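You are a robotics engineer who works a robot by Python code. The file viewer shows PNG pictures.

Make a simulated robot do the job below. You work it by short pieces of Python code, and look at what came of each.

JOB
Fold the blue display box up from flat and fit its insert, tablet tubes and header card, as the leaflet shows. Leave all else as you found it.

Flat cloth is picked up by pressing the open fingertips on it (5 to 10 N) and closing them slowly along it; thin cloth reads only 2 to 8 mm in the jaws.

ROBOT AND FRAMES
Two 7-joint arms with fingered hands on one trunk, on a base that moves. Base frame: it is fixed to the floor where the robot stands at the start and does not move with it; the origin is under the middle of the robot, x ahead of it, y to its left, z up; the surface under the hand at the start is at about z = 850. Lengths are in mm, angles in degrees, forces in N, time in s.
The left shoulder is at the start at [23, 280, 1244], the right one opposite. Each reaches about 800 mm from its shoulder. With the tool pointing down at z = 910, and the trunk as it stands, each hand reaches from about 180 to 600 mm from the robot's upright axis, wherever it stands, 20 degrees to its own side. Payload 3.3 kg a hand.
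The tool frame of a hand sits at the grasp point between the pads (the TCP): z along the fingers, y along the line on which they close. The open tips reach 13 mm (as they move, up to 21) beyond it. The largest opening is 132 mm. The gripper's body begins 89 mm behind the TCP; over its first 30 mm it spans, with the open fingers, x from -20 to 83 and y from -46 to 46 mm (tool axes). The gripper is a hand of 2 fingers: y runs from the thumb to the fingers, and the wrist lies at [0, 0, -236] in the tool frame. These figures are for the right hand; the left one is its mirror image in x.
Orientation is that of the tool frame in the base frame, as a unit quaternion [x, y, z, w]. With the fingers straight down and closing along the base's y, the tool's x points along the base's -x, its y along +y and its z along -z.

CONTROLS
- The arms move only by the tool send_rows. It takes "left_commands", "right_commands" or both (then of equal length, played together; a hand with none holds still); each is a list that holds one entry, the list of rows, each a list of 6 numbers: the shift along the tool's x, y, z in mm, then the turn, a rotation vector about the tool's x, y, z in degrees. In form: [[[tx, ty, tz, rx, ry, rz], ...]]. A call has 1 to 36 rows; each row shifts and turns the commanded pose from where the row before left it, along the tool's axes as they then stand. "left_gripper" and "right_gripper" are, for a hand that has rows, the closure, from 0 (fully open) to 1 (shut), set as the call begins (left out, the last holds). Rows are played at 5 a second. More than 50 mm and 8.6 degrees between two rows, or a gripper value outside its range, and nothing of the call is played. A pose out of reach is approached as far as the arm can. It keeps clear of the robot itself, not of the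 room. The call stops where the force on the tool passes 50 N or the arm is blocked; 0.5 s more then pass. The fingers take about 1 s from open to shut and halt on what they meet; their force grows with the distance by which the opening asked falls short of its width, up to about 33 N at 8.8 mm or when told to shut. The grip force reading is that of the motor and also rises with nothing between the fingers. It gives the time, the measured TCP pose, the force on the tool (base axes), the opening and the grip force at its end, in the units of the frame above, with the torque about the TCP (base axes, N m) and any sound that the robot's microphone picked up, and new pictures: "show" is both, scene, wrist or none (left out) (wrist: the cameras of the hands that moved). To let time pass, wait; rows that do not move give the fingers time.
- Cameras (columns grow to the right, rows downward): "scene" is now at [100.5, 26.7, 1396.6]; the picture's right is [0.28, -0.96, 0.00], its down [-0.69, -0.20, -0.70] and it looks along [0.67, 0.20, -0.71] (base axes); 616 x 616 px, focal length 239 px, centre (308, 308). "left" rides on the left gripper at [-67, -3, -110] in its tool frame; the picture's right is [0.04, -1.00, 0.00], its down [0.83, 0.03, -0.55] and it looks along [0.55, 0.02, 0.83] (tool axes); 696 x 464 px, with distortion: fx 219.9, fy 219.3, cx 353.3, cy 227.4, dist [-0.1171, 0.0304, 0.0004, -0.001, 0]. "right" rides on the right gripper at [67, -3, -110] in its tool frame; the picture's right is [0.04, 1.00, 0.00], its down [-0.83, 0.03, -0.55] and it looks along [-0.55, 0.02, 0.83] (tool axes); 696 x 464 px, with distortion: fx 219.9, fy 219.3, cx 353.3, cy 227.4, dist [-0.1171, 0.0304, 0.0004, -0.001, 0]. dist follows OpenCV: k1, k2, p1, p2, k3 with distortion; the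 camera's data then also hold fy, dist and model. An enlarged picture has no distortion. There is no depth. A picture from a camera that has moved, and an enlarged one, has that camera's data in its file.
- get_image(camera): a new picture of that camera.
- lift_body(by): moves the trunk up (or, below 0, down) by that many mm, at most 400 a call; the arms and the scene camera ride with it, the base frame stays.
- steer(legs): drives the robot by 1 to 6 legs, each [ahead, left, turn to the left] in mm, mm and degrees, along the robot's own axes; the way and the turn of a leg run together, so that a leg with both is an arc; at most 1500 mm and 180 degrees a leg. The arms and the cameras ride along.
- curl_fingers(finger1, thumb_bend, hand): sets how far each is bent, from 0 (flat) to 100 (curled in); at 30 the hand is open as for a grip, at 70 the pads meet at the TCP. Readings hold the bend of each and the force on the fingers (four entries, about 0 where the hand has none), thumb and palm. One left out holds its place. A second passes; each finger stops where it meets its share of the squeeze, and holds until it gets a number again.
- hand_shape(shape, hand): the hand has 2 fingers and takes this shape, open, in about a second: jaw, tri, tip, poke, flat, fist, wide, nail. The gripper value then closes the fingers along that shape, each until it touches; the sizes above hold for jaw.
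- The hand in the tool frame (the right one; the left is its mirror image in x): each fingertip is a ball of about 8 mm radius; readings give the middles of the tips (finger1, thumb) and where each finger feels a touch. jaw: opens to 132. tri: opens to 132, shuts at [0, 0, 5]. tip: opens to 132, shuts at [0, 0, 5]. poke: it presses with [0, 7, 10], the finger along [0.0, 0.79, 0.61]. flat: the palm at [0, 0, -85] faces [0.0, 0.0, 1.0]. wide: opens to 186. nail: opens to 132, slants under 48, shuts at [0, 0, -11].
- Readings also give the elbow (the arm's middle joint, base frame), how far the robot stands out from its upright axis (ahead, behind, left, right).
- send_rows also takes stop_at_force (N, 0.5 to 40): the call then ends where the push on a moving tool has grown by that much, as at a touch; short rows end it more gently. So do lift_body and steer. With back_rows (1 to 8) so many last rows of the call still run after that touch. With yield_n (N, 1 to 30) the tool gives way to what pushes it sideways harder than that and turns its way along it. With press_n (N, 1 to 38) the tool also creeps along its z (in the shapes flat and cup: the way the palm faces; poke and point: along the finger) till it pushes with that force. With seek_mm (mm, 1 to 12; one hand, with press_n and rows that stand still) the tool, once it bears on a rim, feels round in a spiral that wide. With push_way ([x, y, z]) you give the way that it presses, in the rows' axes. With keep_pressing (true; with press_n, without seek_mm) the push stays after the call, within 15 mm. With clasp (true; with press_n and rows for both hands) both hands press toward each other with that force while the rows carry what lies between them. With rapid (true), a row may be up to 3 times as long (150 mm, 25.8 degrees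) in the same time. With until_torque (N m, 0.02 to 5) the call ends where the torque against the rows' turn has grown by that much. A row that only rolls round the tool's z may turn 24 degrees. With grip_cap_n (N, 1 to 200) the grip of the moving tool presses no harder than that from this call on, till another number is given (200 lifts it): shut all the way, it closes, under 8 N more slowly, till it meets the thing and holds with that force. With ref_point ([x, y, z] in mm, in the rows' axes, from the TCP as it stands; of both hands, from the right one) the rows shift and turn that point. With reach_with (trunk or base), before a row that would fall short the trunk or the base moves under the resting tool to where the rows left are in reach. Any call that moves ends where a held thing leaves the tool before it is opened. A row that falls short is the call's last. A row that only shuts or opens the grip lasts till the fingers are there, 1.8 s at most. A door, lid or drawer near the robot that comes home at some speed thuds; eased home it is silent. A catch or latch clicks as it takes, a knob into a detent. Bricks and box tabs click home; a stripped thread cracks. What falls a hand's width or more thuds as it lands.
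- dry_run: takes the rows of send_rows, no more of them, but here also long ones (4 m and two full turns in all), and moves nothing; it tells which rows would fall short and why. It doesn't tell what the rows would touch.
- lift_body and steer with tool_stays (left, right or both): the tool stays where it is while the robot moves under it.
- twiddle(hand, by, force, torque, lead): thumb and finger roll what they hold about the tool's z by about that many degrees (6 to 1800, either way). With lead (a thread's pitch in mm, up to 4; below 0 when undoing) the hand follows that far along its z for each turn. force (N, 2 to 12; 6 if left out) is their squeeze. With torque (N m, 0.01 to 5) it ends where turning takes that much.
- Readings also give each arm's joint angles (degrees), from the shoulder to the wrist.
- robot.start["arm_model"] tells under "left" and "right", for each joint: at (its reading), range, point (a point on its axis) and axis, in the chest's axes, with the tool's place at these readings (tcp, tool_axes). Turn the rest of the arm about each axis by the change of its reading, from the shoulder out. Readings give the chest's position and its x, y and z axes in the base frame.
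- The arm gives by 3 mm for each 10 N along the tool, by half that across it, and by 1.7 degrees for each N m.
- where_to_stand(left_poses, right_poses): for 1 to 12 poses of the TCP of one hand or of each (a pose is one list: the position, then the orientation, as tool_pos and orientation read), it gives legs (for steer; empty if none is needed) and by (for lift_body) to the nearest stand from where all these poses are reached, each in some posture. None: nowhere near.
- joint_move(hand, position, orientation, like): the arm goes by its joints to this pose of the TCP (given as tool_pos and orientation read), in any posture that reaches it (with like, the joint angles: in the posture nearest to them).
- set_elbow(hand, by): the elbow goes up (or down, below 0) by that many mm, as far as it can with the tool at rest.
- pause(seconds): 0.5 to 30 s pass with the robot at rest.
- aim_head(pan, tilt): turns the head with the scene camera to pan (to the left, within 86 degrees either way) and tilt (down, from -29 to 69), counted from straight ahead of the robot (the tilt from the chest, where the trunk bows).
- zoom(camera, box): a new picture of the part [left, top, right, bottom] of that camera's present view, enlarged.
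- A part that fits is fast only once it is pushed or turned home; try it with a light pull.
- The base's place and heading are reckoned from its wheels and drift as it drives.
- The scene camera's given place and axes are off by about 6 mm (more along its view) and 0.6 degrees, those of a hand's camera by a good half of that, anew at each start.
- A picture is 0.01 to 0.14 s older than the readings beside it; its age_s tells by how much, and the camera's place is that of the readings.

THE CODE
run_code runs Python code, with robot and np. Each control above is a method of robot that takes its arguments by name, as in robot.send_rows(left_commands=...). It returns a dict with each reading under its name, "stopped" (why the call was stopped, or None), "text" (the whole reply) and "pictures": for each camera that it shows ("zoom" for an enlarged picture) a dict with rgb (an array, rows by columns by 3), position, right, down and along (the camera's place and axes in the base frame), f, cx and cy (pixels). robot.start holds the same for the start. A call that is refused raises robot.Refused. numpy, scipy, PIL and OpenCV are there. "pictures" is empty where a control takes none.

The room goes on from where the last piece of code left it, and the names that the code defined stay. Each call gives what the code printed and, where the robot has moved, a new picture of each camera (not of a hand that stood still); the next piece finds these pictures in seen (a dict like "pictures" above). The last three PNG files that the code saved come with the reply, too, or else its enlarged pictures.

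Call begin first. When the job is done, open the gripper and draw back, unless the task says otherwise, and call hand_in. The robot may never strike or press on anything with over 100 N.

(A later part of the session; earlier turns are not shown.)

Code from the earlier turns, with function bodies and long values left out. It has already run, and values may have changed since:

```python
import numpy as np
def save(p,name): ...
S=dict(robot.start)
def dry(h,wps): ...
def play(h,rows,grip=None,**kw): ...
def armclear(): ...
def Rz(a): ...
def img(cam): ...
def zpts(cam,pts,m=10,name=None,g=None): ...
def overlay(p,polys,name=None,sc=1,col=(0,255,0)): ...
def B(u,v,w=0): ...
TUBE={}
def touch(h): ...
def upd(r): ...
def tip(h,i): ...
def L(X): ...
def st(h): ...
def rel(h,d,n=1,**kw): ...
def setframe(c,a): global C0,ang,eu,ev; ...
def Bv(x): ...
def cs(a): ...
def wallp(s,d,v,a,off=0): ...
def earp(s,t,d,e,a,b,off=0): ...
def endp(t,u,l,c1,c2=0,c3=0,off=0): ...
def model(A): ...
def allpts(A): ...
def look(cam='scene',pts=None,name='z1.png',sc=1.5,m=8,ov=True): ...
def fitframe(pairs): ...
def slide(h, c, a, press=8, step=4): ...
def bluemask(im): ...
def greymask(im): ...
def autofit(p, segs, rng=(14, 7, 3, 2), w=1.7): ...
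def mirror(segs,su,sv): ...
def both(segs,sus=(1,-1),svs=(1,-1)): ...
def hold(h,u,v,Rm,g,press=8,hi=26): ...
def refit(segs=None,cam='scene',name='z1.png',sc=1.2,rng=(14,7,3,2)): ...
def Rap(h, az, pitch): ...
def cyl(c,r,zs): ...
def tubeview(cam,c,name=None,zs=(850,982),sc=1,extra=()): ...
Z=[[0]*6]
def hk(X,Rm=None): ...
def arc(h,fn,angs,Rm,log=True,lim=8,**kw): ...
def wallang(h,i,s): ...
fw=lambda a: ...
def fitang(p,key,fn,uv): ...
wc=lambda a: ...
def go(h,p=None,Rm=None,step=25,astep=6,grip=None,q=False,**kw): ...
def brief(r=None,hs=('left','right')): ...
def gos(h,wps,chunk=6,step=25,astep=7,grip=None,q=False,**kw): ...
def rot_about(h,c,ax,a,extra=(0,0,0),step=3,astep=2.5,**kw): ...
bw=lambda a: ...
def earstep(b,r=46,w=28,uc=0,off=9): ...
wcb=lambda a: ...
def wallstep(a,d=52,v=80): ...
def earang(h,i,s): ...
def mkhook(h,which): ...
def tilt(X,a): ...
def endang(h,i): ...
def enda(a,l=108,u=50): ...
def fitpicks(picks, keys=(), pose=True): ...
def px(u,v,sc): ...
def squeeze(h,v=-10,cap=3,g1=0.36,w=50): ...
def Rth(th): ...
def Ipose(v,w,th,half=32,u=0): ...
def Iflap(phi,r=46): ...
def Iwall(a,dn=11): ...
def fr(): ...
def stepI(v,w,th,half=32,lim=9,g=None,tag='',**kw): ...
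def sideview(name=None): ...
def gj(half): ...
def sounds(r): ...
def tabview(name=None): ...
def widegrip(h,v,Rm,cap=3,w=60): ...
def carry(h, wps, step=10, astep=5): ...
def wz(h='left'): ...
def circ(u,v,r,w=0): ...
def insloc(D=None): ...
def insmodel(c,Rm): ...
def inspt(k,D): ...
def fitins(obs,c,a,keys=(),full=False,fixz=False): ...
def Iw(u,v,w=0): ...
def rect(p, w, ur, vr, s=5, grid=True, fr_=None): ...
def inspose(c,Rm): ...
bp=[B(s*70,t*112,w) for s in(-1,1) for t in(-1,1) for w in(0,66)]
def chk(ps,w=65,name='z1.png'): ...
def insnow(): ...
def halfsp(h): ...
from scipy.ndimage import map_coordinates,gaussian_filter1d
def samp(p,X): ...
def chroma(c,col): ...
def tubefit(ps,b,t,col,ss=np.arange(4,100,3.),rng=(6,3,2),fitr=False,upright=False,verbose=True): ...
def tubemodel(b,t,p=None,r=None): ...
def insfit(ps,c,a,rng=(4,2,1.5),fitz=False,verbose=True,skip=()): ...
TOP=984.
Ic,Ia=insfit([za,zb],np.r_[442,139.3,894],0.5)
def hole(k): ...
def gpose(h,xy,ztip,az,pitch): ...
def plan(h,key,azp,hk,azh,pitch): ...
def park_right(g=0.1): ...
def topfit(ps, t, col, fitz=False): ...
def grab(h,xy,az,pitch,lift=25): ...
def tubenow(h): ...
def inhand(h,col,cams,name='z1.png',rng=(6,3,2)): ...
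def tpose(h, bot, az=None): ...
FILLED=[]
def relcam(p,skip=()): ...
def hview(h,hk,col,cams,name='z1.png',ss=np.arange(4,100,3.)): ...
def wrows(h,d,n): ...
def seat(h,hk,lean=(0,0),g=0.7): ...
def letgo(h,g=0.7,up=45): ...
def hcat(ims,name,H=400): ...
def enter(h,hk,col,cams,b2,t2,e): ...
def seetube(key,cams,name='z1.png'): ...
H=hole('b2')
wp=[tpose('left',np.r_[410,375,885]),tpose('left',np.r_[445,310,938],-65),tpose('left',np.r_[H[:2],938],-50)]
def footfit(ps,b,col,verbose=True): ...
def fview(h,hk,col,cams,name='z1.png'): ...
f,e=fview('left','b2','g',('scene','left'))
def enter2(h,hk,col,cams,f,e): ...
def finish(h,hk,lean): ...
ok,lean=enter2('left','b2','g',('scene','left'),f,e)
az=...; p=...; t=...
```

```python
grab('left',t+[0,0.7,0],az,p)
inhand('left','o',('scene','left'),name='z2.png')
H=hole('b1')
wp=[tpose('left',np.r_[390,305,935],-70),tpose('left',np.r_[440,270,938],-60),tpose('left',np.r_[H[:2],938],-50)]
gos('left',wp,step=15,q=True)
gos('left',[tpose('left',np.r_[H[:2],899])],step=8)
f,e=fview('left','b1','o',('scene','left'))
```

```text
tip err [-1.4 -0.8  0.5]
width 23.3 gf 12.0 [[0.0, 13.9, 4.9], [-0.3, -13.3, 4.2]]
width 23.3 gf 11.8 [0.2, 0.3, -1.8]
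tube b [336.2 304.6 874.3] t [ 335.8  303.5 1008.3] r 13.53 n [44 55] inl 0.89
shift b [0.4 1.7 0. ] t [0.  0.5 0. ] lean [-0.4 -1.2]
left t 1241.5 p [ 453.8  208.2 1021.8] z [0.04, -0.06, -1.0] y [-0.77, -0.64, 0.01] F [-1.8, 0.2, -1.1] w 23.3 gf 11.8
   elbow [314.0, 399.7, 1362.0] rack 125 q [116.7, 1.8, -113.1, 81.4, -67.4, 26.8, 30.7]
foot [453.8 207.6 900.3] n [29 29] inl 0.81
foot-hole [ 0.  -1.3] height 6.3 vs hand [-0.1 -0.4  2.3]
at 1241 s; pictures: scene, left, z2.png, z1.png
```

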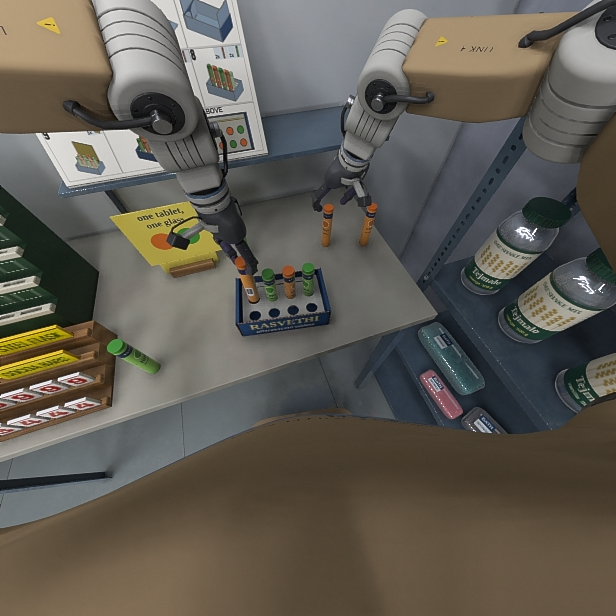

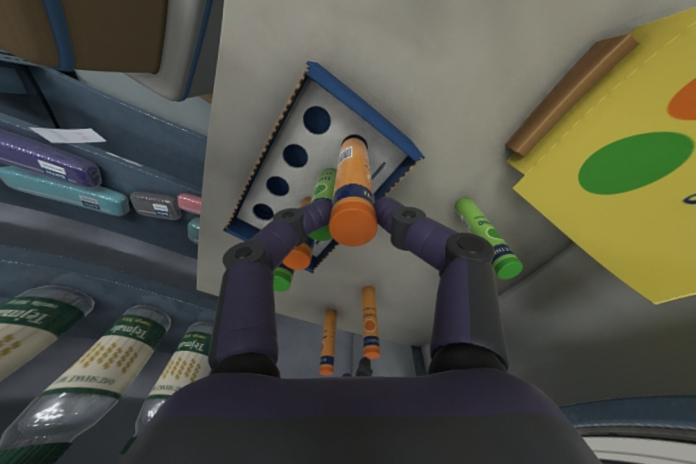

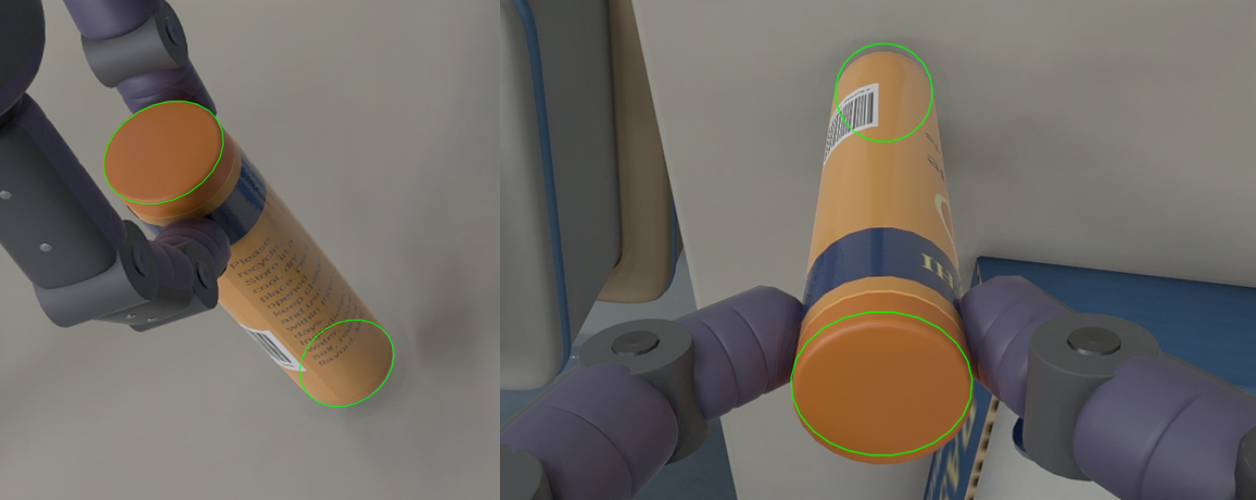

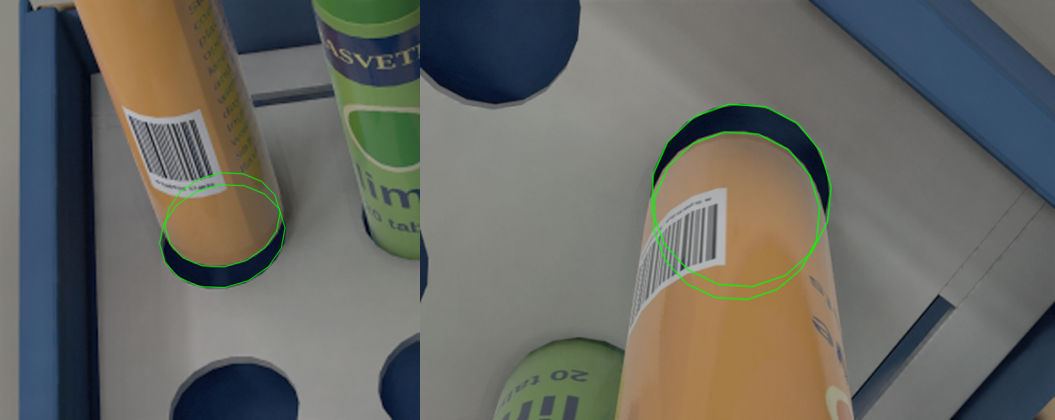

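```python
ok,lean=enter2('left','b1','o',('scene','left'),f,e)
if ok and finish('left','b1',lean):
    gos('left',[(np.r_[400,330,1060],Rap('left',-70,10))],grip=0.62)
z=zpts('scene',bp+[B(0,0,150)],5,g=0.7);save(z,'z1.png')
insfit([z],Ic,Ia,skip=FILLED)
```

```text
entered to -14.7 F [0.3, 0.6, 0.1] 
top off [-0.8  0.2]
foot depth -41.8 F [0.2, -0.6, -1.0] stopped
left t 1253.4 p [ 400.5  330.6 1059.2] z [0.06, -0.16, -0.98] y [-0.94, -0.34, -0.0] F [0.4, 1.0, -0.3] w 49.0 gf 0.1
   elbow [263.2, 553.6, 1383.5] rack 121 q [125.6, 34.0, -111.3, 113.8, -66.7, 23.6, 12.0]
ins [443.6 139.8 894. ] a 0.96 dr -0.09 n [79] inl 0.92
at 1253 s; pictures: scene, left, z1.png
```

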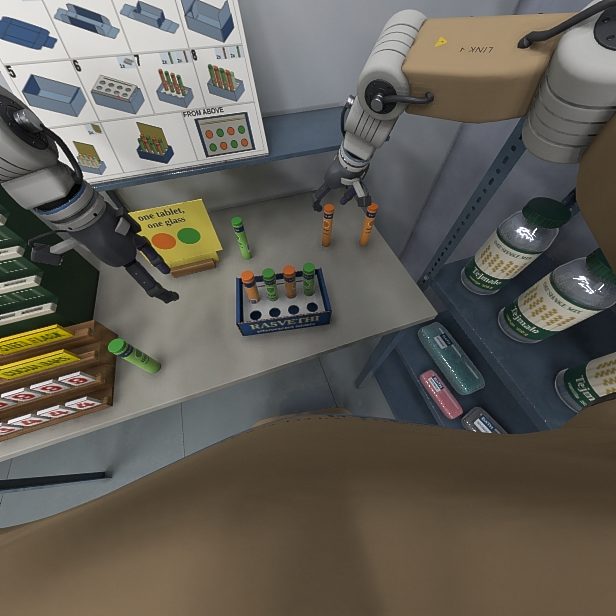

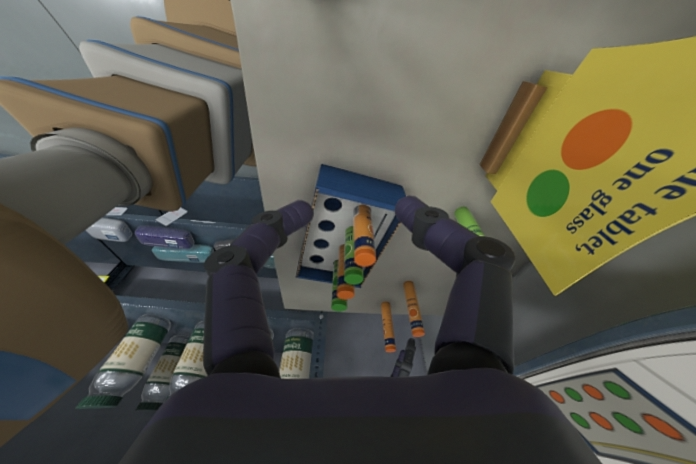

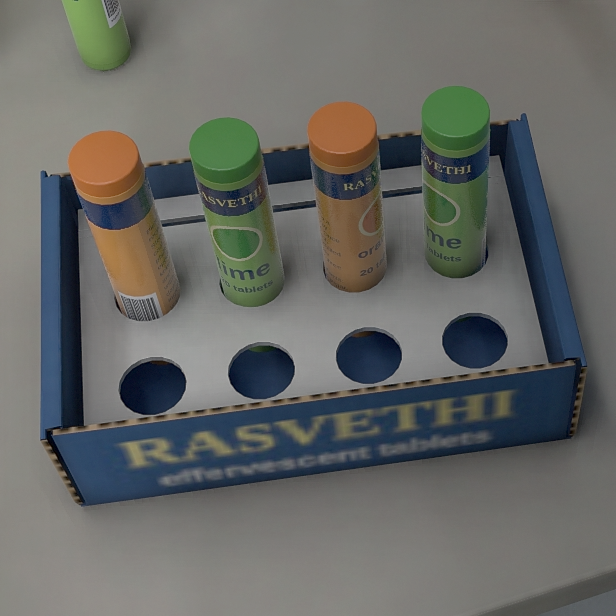

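```python
Ic,Ia=np.r_[443.6,139.8,894.],0.9
r=upd(robot.steer(legs=[[40,0,0]]));print(S['robot x, y, heading'],armclear())
gos('right',[gpose('right',TUBE['o2'],TOP+30,15,25)],grip=0.62,chunk=3)
t=seetube('o2',('scene','right'))
```

```text
[62.0, 133.8, -0.1] 114.582
right t 1255.1 p [ 664.1  -14.7 1018.7] z [0.4, 0.11, -0.91] y [-0.26, 0.97, 0.0] F [-0.2, 0.0, -0.2] w 49.1 gf 0.2
   elbow [365.6, -160.2, 1321.1] rack 118 q [108.4, 7.9, -117.0, 59.9, -57.2, 11.3, 42.5]
tube b [658.  -14.4 850. ] t [658.  -14.4 984. ] r 13.31 n [64 49] inl 0.85
top edge [(3.2, 1.3), (2.3, 0.95)]
[660.3 -13.8 984. ]
at 1255 s; pictures: scene, right, left, z1.png
```

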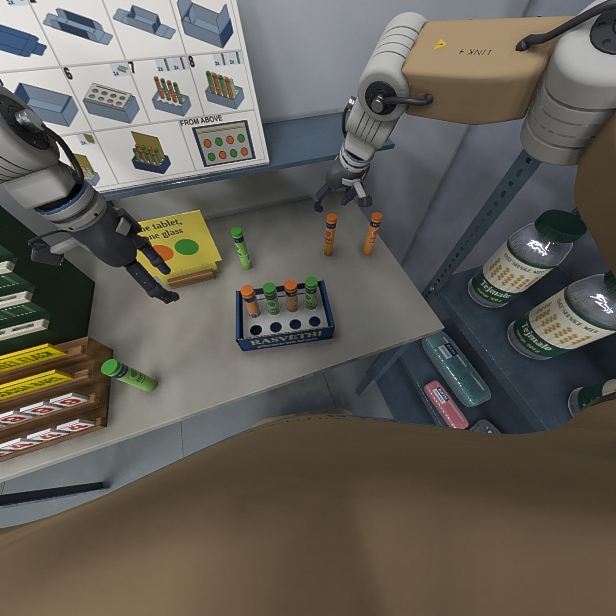

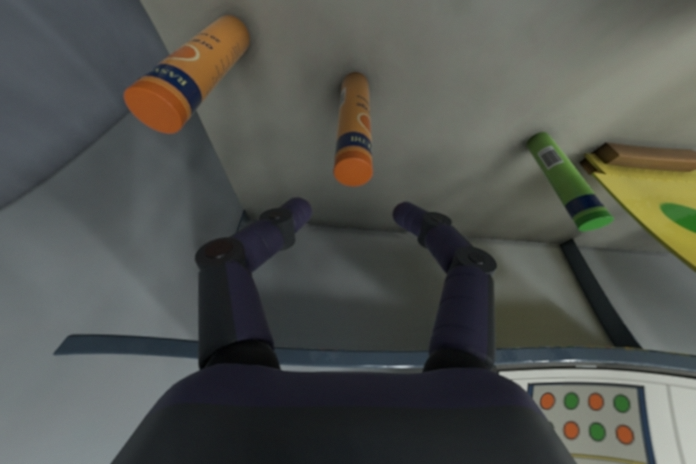

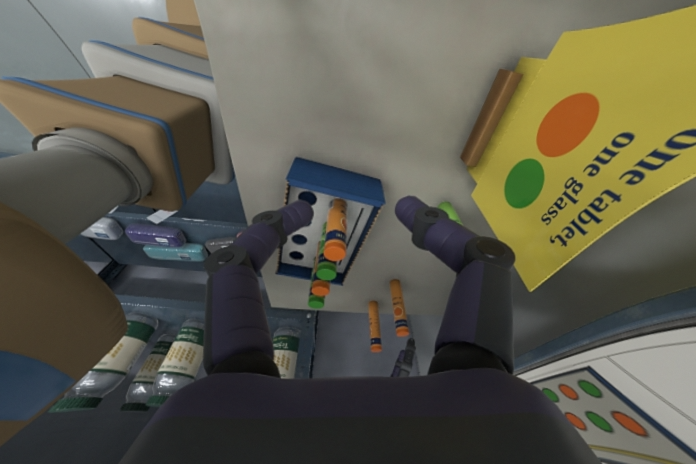

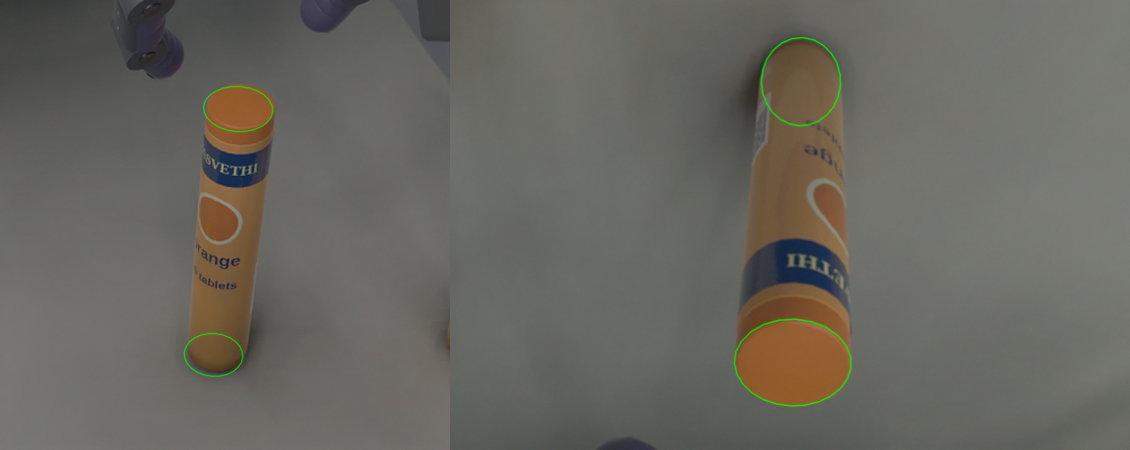

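```python
grab('right',t+[0.5,0,0],15,25)
inhand('right','o',('scene','right','left'),name='z2.png')
wp=[tpose('right',np.r_[600,50,900],20),tpose('right',np.r_[570,100,1002],25)]
dry('right',wp)
gos('right',wp,step=15,chunk=4)
r=upd(robot.steer(legs=[[-40,40,0]]));print(S['robot x, y, heading'],armclear())
H=hole('f2')
wp=[tpose('right',np.r_[H[:2],1002],25),tpose('right',np.r_[H[:2],899],25)]
dry('right',wp+[tpose('right',np.r_[H[:2],853],25)])
```

```text
tip err [0.2 0.7 0.3]
width 22.3 gf 11.7 [[0.2, 12.0, 5.1], [-1.4, -13.0, 5.1]]
width 22.3 gf 11.9 [0.2, -0.3, -0.9]
tube b [660.8 -13.9 874.5] t [ 660.7  -10.8 1008.5] r 13.48 n [64 54 64] inl 0.66
shift b [ 1.6 -0.1  0. ] t [1.4 3.  0. ] lean [-0.2  3.1]
every row is in reach
right fingertips at the last pose, as now bent (base frame): [[562.0, 114.0, 1121.0], [577.0, 80.0, 1121.0]]
right t 1266.2 p [ 568.    96.6 1124.9] z [0.38, 0.2, -0.9] y [-0.42, 0.91, 0.03] F [-0.4, 0.3, -1.0] w 22.4 gf 12.0
   elbow [339.1, -137.3, 1387.2] rack 145 q [121.7, 3.7, -102.5, 77.0, -68.7, 13.5, 53.6]
[24.0, 174.1, -0.2] 190.6795
every row is in reach
right fingertips at the last pose, as now bent (base frame): [[399.0, 177.0, 972.0], [414.0, 143.0, 972.0]]
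at 1268 s; pictures: scene, right, left, z2.png
```

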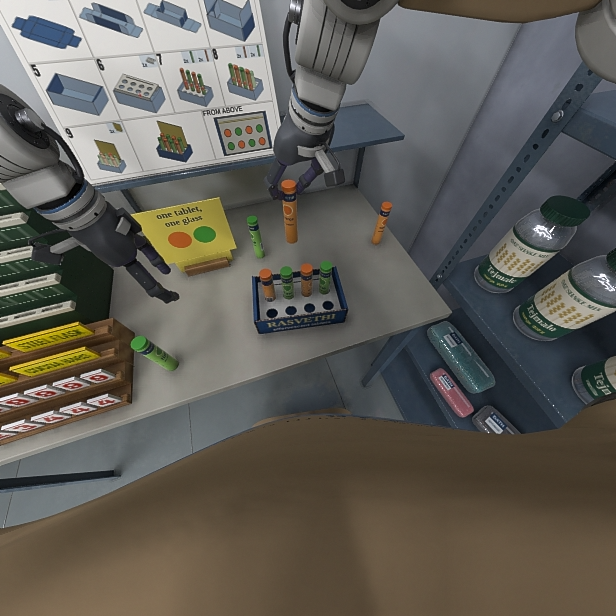

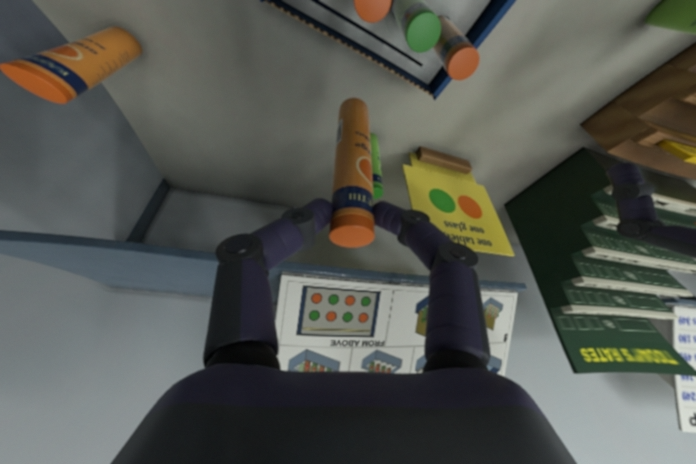

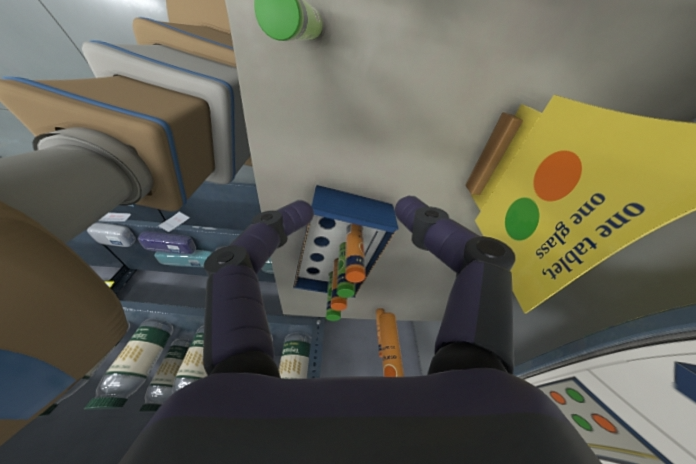

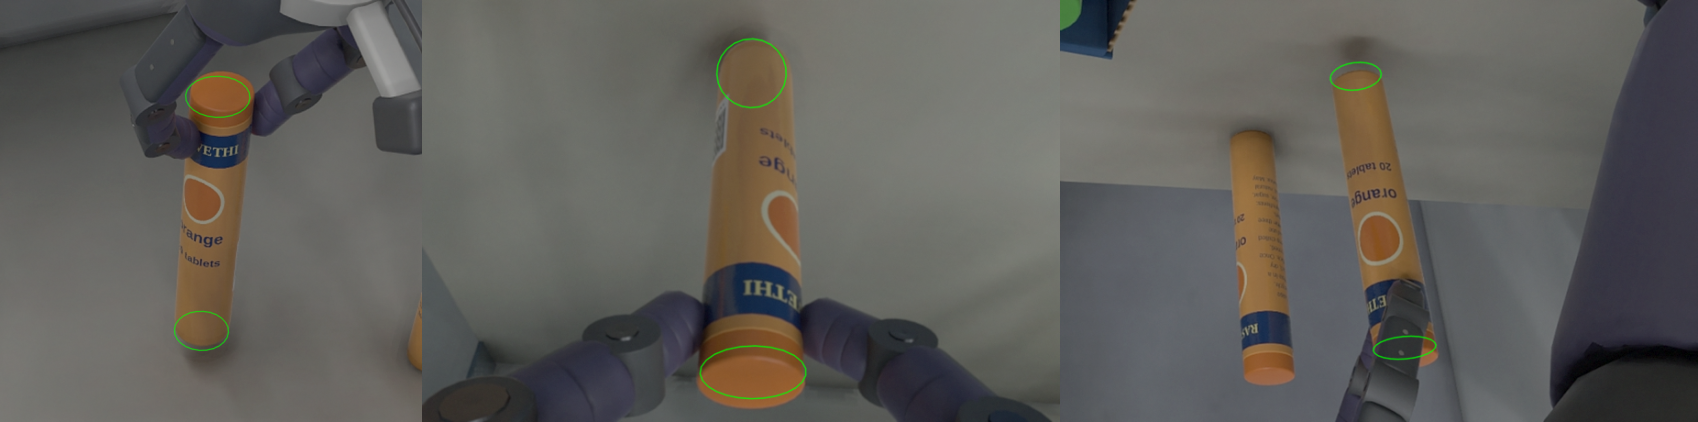

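```python
z=zpts('scene',bp,5,g=0.7);Ic,Ia=insfit([z],Ic,Ia,skip=FILLED);H=hole('f2')
gos('right',[tpose('right',np.r_[H[:2],1002],25)],step=15,chunk=5,q=True)
gos('right',[tpose('right',np.r_[H[:2],925],25)],step=12,q=True)
gos('right',[tpose('right',np.r_[H[:2],899],25)],step=6)
f,e=fview('right','f2','o',('scene','left','right'))
```

```text
ins [443.8 139.5 894. ] a 0.94 dr -0.12 n [83] inl 0.93
right t 1274.1 p [ 403.7  159.6 1021.4] z [0.39, 0.2, -0.9] y [-0.42, 0.91, 0.02] F [-0.2, 0.1, -0.5] w 21.5 gf 11.7
   elbow [309.3, -87.5, 1373.4] rack 199 q [117.8, 1.4, -105.3, 113.7, -63.6, -7.0, 88.4]
foot [407.3 161.8 901.7] n [31 26 30] inl 0.74
foot-hole [-0.5 -0.1] height 7.7 vs hand [ 0.2 -0.4  3.5]
at 1274 s; pictures: scene, right, z1.png
```

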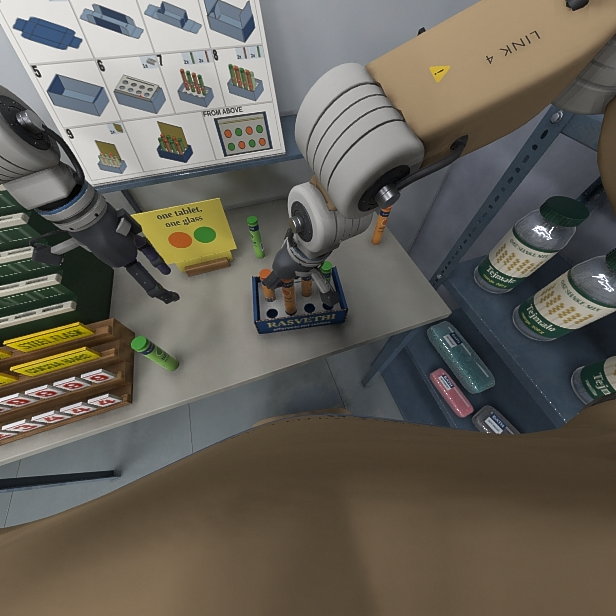

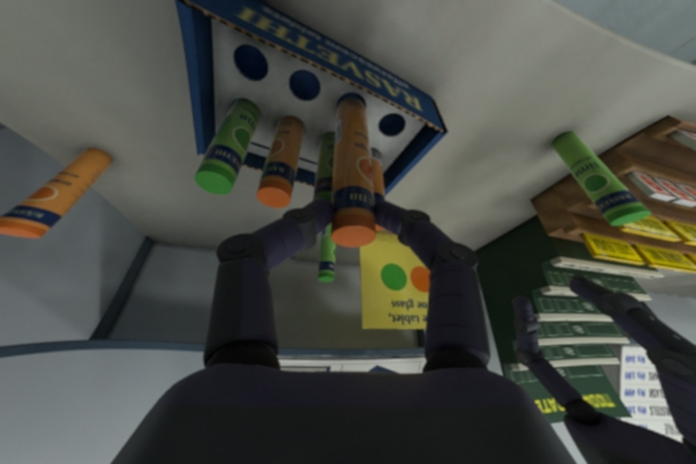

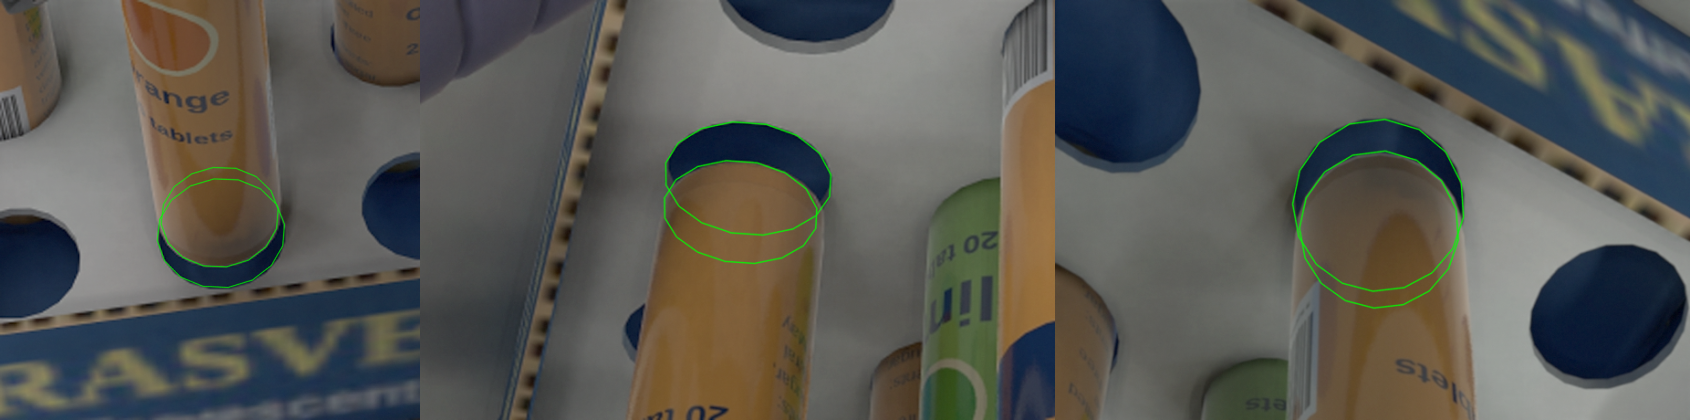

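```python
ok,lean=enter2('right','f2','o',('scene','left','right'),f,e)
if ok and finish('right','f2',lean):
    gos('right',[(np.r_[440,140,1050],Rap('right',25,25)),(np.r_[520,40,1045],Rap('right',20,22))],grip=0.62,chunk=3)
    az,p=-70,4
    gos('left',[gpose('left',[350,430],TOP+45,az,p),gpose('left',TUBE['g3'],TOP+30,az,p)],grip=0.62)
    t=seetube('g3',('scene','left'))
```

```text
entered to -13.2 F [0.2, 0.2, -0.4] 
top off [1.5 1.8]
foot depth -41.3 F [0.4, -0.4, 0.2] stopped
right t 1287.1 p [ 520.5   39.8 1044.4] z [0.35, 0.14, -0.93] y [-0.34, 0.94, 0.01] F [-0.5, 0.1, 0.1] w 49.4 gf 0.1
   elbow [304.5, -169.9, 1361.5] rack 119 q [117.5, 18.1, -111.7, 94.0, -62.2, 6.1, 57.5]
left t 1289.2 p [ 325.5  448.7 1018.3] z [0.02, -0.07, -1.0] y [-0.94, -0.34, 0.0] F [0.3, -0.4, 0.8] w 49.0 gf 0.1
   elbow [229.1, 654.8, 1358.5] rack 119 q [126.3, 48.1, -114.6, 133.7, -71.7, 17.4, 14.0]
tube b [326.5 449.4 850. ] t [326.5 449.4 984. ] r 13.50 n [62 58] inl 0.94
top edge [(-0.6, 0.88), (1.9, 0.52)]
[327.1 447.6 984. ]
at 1289 s; pictures: scene, right, left, z1.png
```

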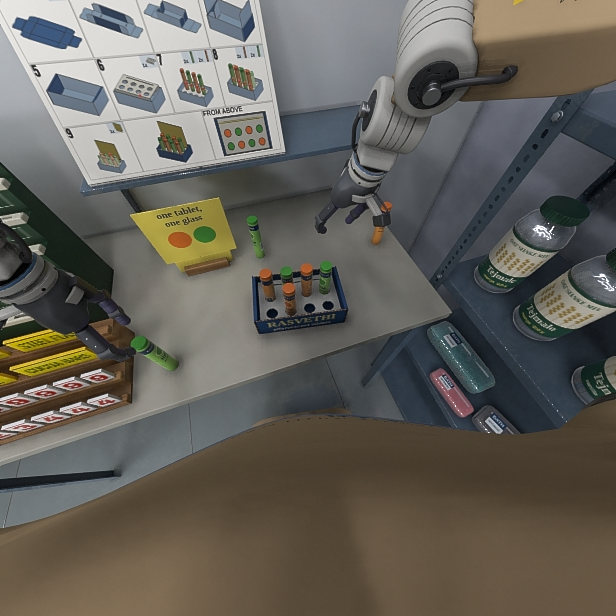

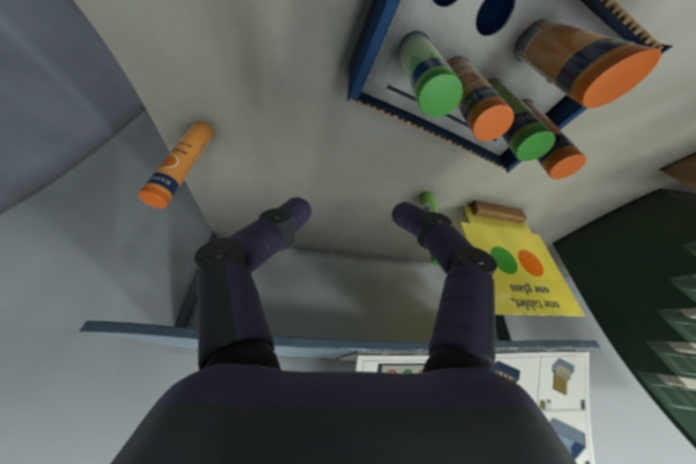

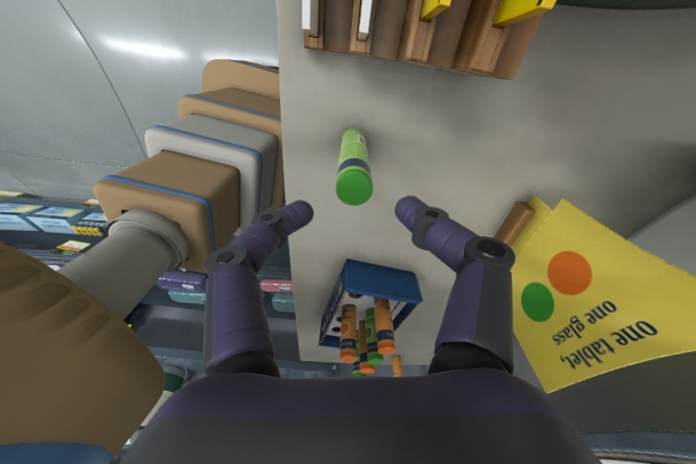

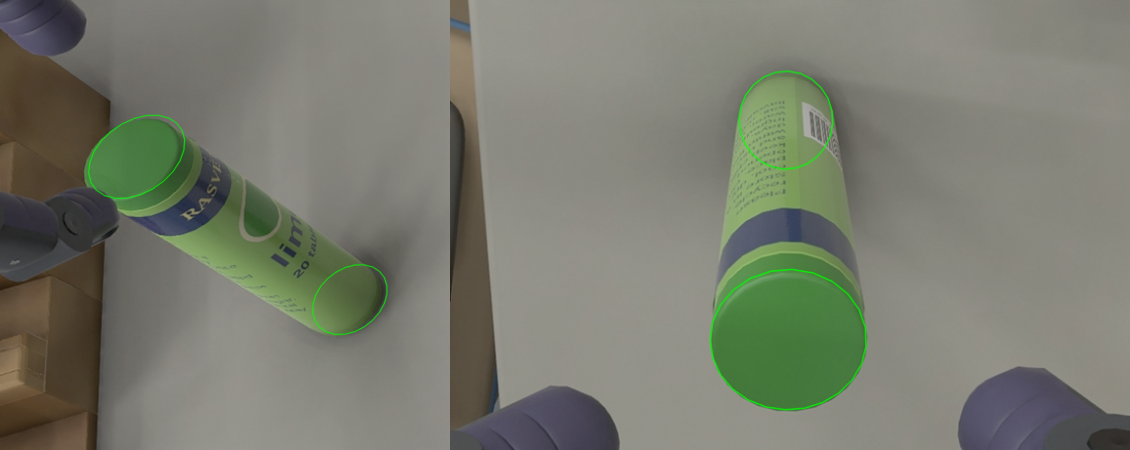

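```python
grab('left',t+[0,0.7,0],az,p)
inhand('left','g',('scene','left'),name='z2.png')
H=hole('f1')
wp=[tpose('left',np.r_[370,380,935],-60),tpose('left',np.r_[400,280,938],-48),tpose('left',np.r_[H[:2],938],-45)]
dry('left',wp+[tpose('left',np.r_[H[:2],853],-45)])
gos('left',wp,step=15,q=True)
gos('left',[tpose('left',np.r_[H[:2],899])],step=8)
f,e=fview('left','f1','g',('scene','left'))
```

```text
tip err [ 1.3  0.4 -0.6]
width 22.5 gf 12.6 [[-0.1, 12.5, 5.5], [-0.1, -14.7, 4.6]]
width 22.5 gf 11.6 [0.3, -0.1, -0.9]
tube b [326.7 448.7 875.7] t [ 326.   449.1 1009.7] r 13.50 n [58 56] inl 0.92
shift b [-0.4  2.2  0. ] t [-1.2  2.6  0. ] lean [-0.7  0.4]
every row is in reach
left fingertips at the last pose, as now bent (base frame): [[397.0, 194.0, 971.0], [424.0, 221.0, 972.0]]
left t 1302.2 p [ 407.6  206.2 1023.2] z [0.04, -0.05, -1.0] y [-0.7, -0.71, 0.01] F [0.3, 0.3, -1.3] w 22.5 gf 12.3
   elbow [312.0, 411.7, 1366.5] rack 119 q [117.1, -3.1, -107.8, 87.1, -69.1, 24.7, 47.0]
foot [408.4 207.1 899.2] n [29 30] inl 0.81
foot-hole [ 1.4 -0.9] height 5.2 vs hand [ 3.2 -0.9 -0.6]
at 1302 s; pictures: scene, left, z2.png, z1.png
```

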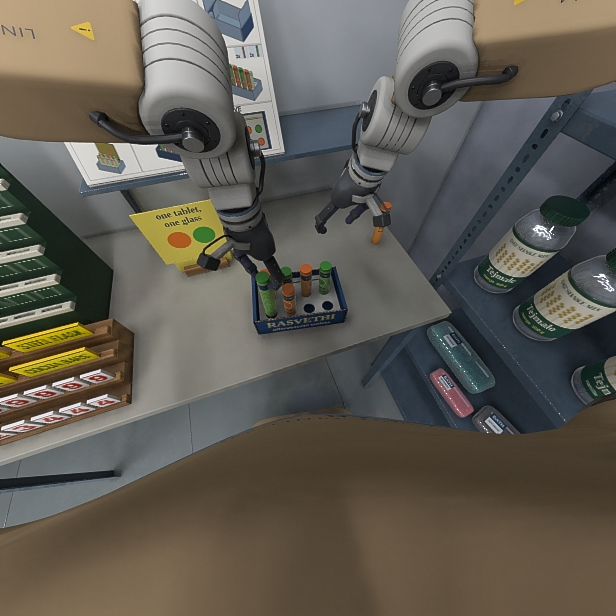

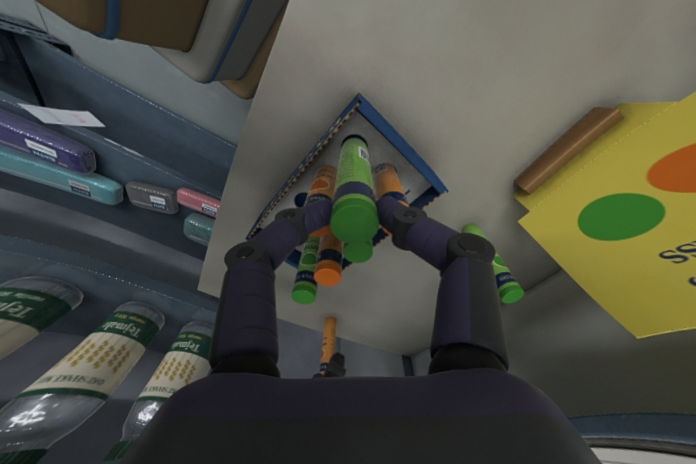

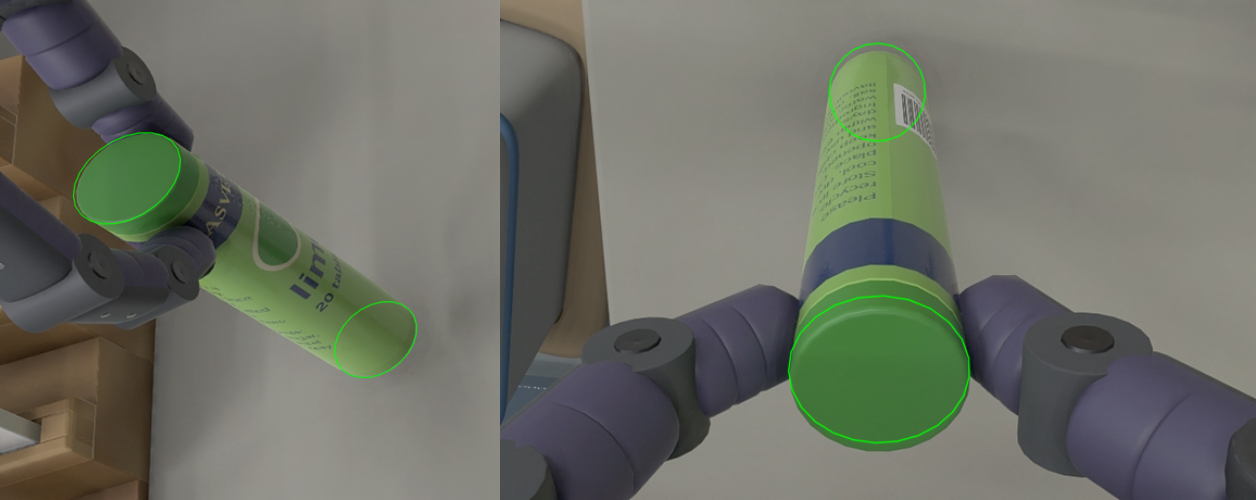

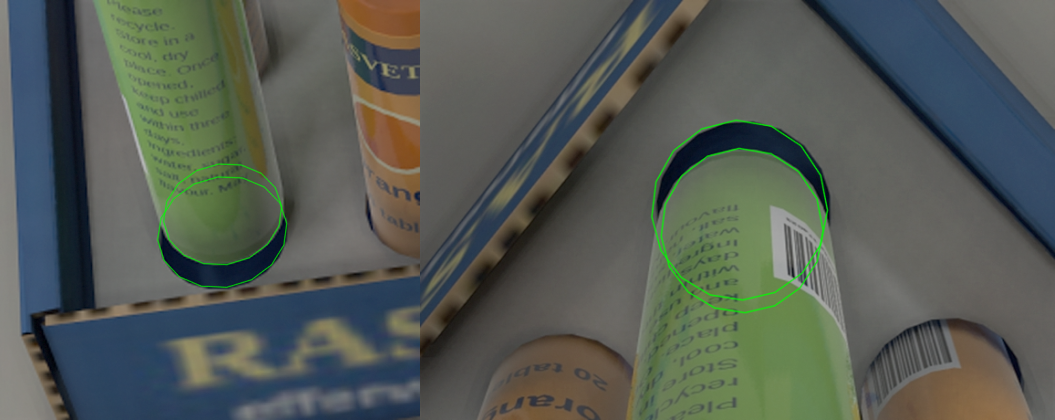

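```python
def rimfit(p,H):
    c0=H.copy()
    for R_ in(4,1.5):
        rows=[];ys=[];ds=np.arange(-R_-1,R_+1.01,0.05);o=np.array(p['position']);v0=(o-c0)*[1,1,0];v0/=np.linalg.norm(v0)
        for q in np.arange(-80,81,4):
            n=Rz(q)@v0;c,ok=samp(p,c0+n*(14.2+ds[:,None]))
            if not ok.all():continue
            lu=c[:,0]+c[:,1];g=gaussian_filter1d(lu,4,order=1);g[:12]=0;g[-12:]=0;i=g.argmax();ci,co=c[i-11],c[i+11]
            if not(ci[2]>ci[0]*1.2+2 and co[0]>ci[0]+25 and np.ptp(co)<0.25*co.max()+4):continue
            f=(lu-lu[i+11])/(lu[i-11]-lu[i+11]);rows.append(n[:2]);ys.append(ds[i-11]+0.05*np.clip(f[i-11:i+12],0,1).sum())
        if len(ys)<12:return None
        M=np.array(rows);y=np.array(ys);w=np.ones(len(y))
        for it in range(8):
            x=np.linalg.lstsq(M*w[:,None],y*w,rcond=None)[0];w=1/np.sqrt(1+((M@x-y)/0.2)**2)
        c0[:2]+=x
    return (c0-H)[:2],len(ys)
def fview(h,hk,col,cams,name='z1.png'):
    b,t=tubenow(h);H=hole(hk);ps=[];offs=[]
    for cam in cams:
        z=zpts(cam,np.vstack(cyl(H,28,(H[2],H[2]+15))),2,g=0.7);r=rimfit(z,H)
        if not r:print(cam,'no rim');continue
        z['position']=np.array(z['position'])-np.r_[r[0],0];ps.append(z);offs.append((cam,r[0].round(1),r[1]))
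    f=footfit(ps,b,col)
    if f is None:f=b
    e=(f-H)[:2];print(offs,'foot-hole',e,'height %.1f'%(f[2]-H[2]),'vs hand',f-b)
    if name:hcat([overlay(z,cyl(f,13,[f[2]])+cyl(H,14.2,[H[2]])) for z in ps],name,H=420)
    return f,e
f,e=fview('left','f1','g',('scene','left'))
ok,lean=enter2('left','f1','g',('scene','left'),f,e)
if ok and finish('left','f1',lean):
    gos('left',[(np.r_[420,330,1060],Rap('left',-50,15))],grip=0.62)
z=zpts('scene',bp+[B(0,0,150)],5,g=0.7);save(z,'z2.png')
```

```text
foot [407.6 207.2 901.2] n [29 30] inl 0.88
[('scene', array([-0.9, -0.3]), 41), ('left', array([0.4, 0.1]), 41)] foot-hole [ 0.5 -0.8] height 7.2 vs hand [ 2.4 -0.8  1.5]
entered to -11.9 F [-1.3, 0.7, -0.8] 
top off [-1.1  1.5]
foot depth -41.7 F [0.3, -0.2, -1.2] stopped
left t 1314.3 p [ 419.2  330.9 1062.2] z [0.17, -0.2, -0.96] y [-0.76, -0.65, -0.0] F [-0.4, 0.1, -0.1] w 49.1 gf 0.2
   elbow [276.3, 579.5, 1374.0] rack 118 q [121.9, 30.3, -105.5, 114.0, -66.7, 15.6, 37.1]
at 1314 s; pictures: scene, left, z1.png, z2.png
```

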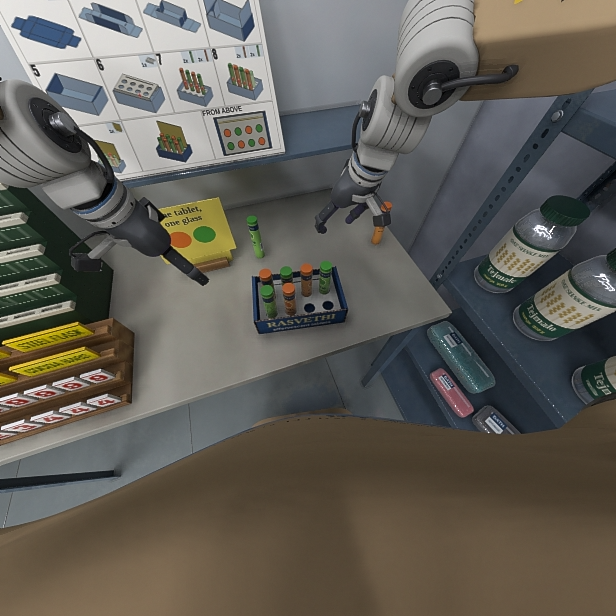

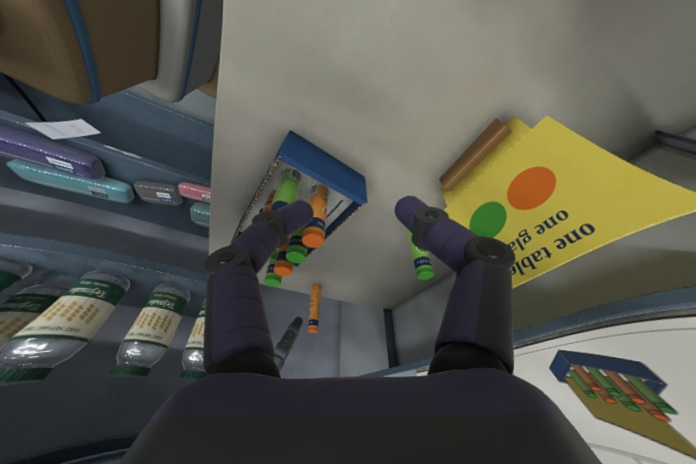

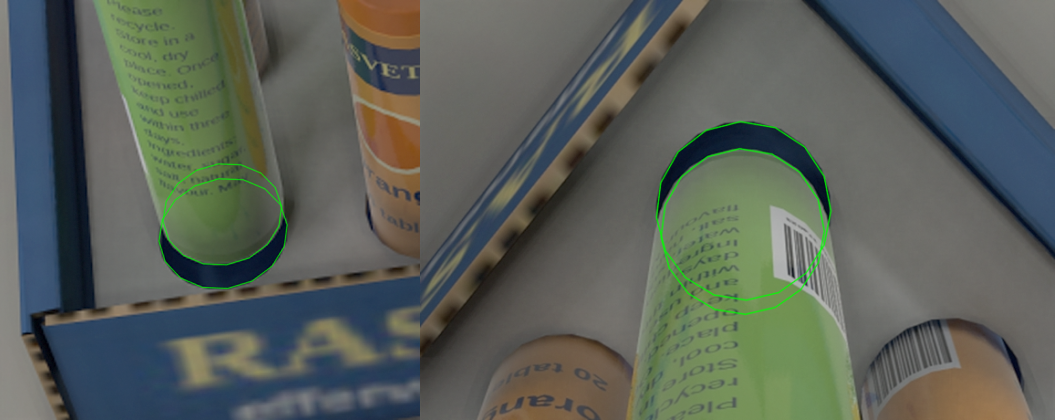

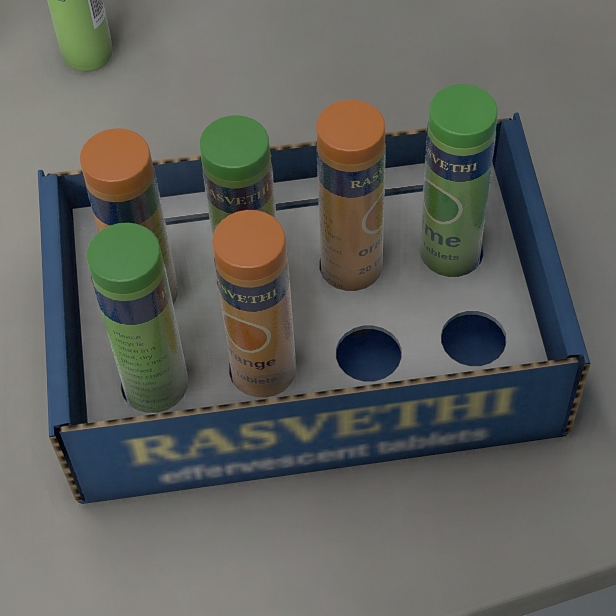

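```python
gos('left',[(np.r_[400,330,1060],Rap('left',-50,15))],q=True)
r=upd(robot.steer(legs=[[40,0,0]]));print(S['robot x, y, heading'],armclear())
wp=[gpose('right',[620,-30],TOP+45,-5,25),gpose('right',TUBE['o3'],TOP+30,-28,25)]
dry('right',wp+[gpose('right',TUBE['o3'],TOP-15,-28,25)])
gos('right',wp,grip=0.62,chunk=2,step=18)
t=seetube('o3',('scene','right'))
```

```text
[62.5, 173.6, 0.1] 108.19300000000001
every row is in reach
right fingertips at the last pose, as now bent (base frame): [[665.0, -103.0, 969.0], [634.0, -162.0, 969.0]]
right t 1321.9 p [ 648.5 -130.7 1018.7] z [0.37, -0.2, -0.91] y [0.47, 0.88, 0.0] F [-1.0, -0.5, -0.4] w 49.4 gf 0.0
   elbow [358.9, -172.8, 1327.6] rack 106 q [110.3, 18.0, -119.5, 65.3, -69.5, 2.3, 75.4]
tube b [ 648.2 -132.1  850. ] t [ 648.2 -132.1  984. ] r 13.49 n [64 63] inl 0.44
top edge [(2.0, 1.42), (1.2, 1.01)]
[ 649.2 -132.6  984. ]
at 1322 s; pictures: scene, right, left, z1.png
```

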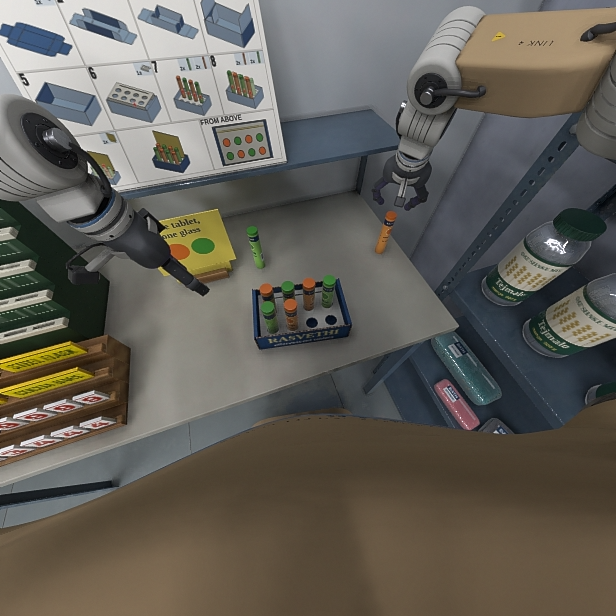

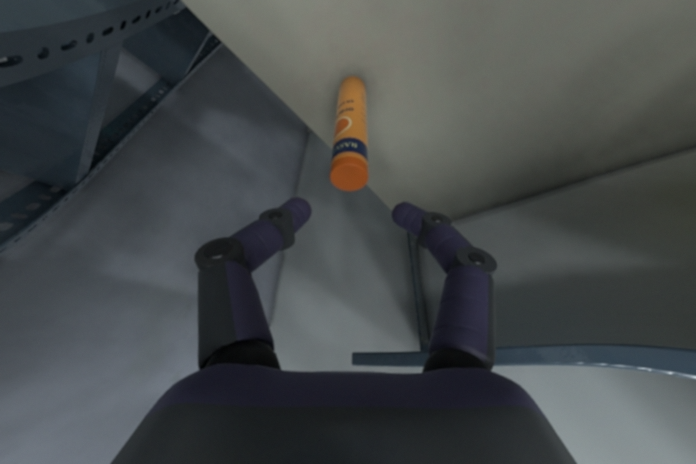

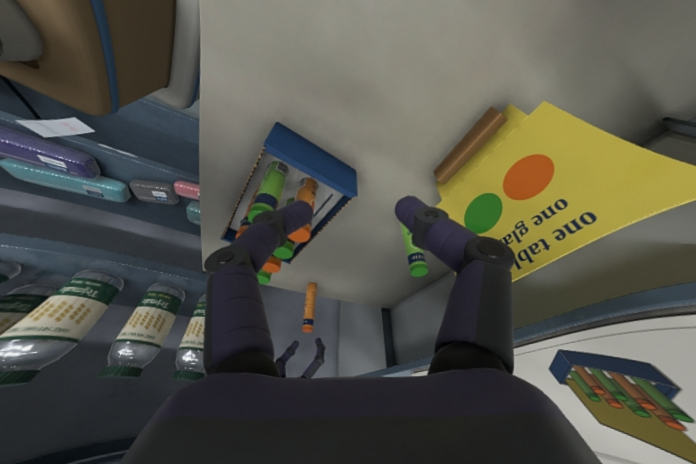

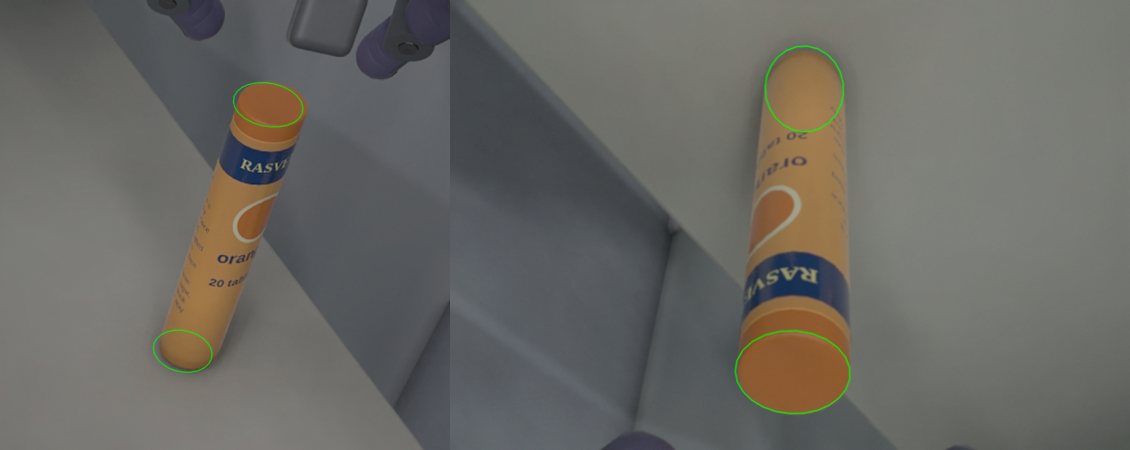

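```python
grab('right',t+[0.3,-0.6,0],-28,25)
wp=[tpose('right',np.r_[620,-30,885],-10),tpose('right',np.r_[580,50,1002],15)]
dry('right',wp)
gos('right',wp,step=15,chunk=3)
r=upd(robot.steer(legs=[[-40,15,0]]));print(S['robot x, y, heading'],armclear())
z=zpts('scene',bp,5,g=0.7);print(rimfit(zpts('scene',np.vstack(cyl(hole('f4'),28,(894,910))),2,g=0.7),hole('f4')))
H=hole('f4')
wp=[tpose('right',np.r_[H[:2],1002],20),tpose('right',np.r_[H[:2],899],20)]
dry('right',wp+[tpose('right',np.r_[H[:2],853],20)])
```

```text
tip err [ 0.1  1.3 -1. ]
width 22.4 gf 12.3 [[0.4, 13.0, 4.7], [0.4, -14.1, 3.4]]
width 22.4 gf 12.0 [0.0, 0.8, -1.3]
every row is in reach
right fingertips at the last pose, as now bent (base frame): [[576.0, 69.0, 1119.0], [585.0, 33.0, 1120.0]]
right t 1335.3 p [ 577.8   50.8 1123.7] z [0.4, 0.11, -0.91] y [-0.26, 0.97, 0.0] F [0.1, 0.0, -0.6] w 22.0 gf 12.4
   elbow [331.6, -147.7, 1398.4] rack 136 q [124.6, 13.5, -107.5, 85.4, -69.4, 12.4, 59.6]
[24.7, 185.5, -0.1] 154.446
(array([-0.5, -0.3]), 41)
every row is in reach
right fingertips at the last pose, as now bent (base frame): [[403.0, 88.0, 971.0], [415.0, 53.0, 972.0]]
at 1337 s; pictures: scene, right, left, 1620_zoom.png, 1622_zoom.png
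```

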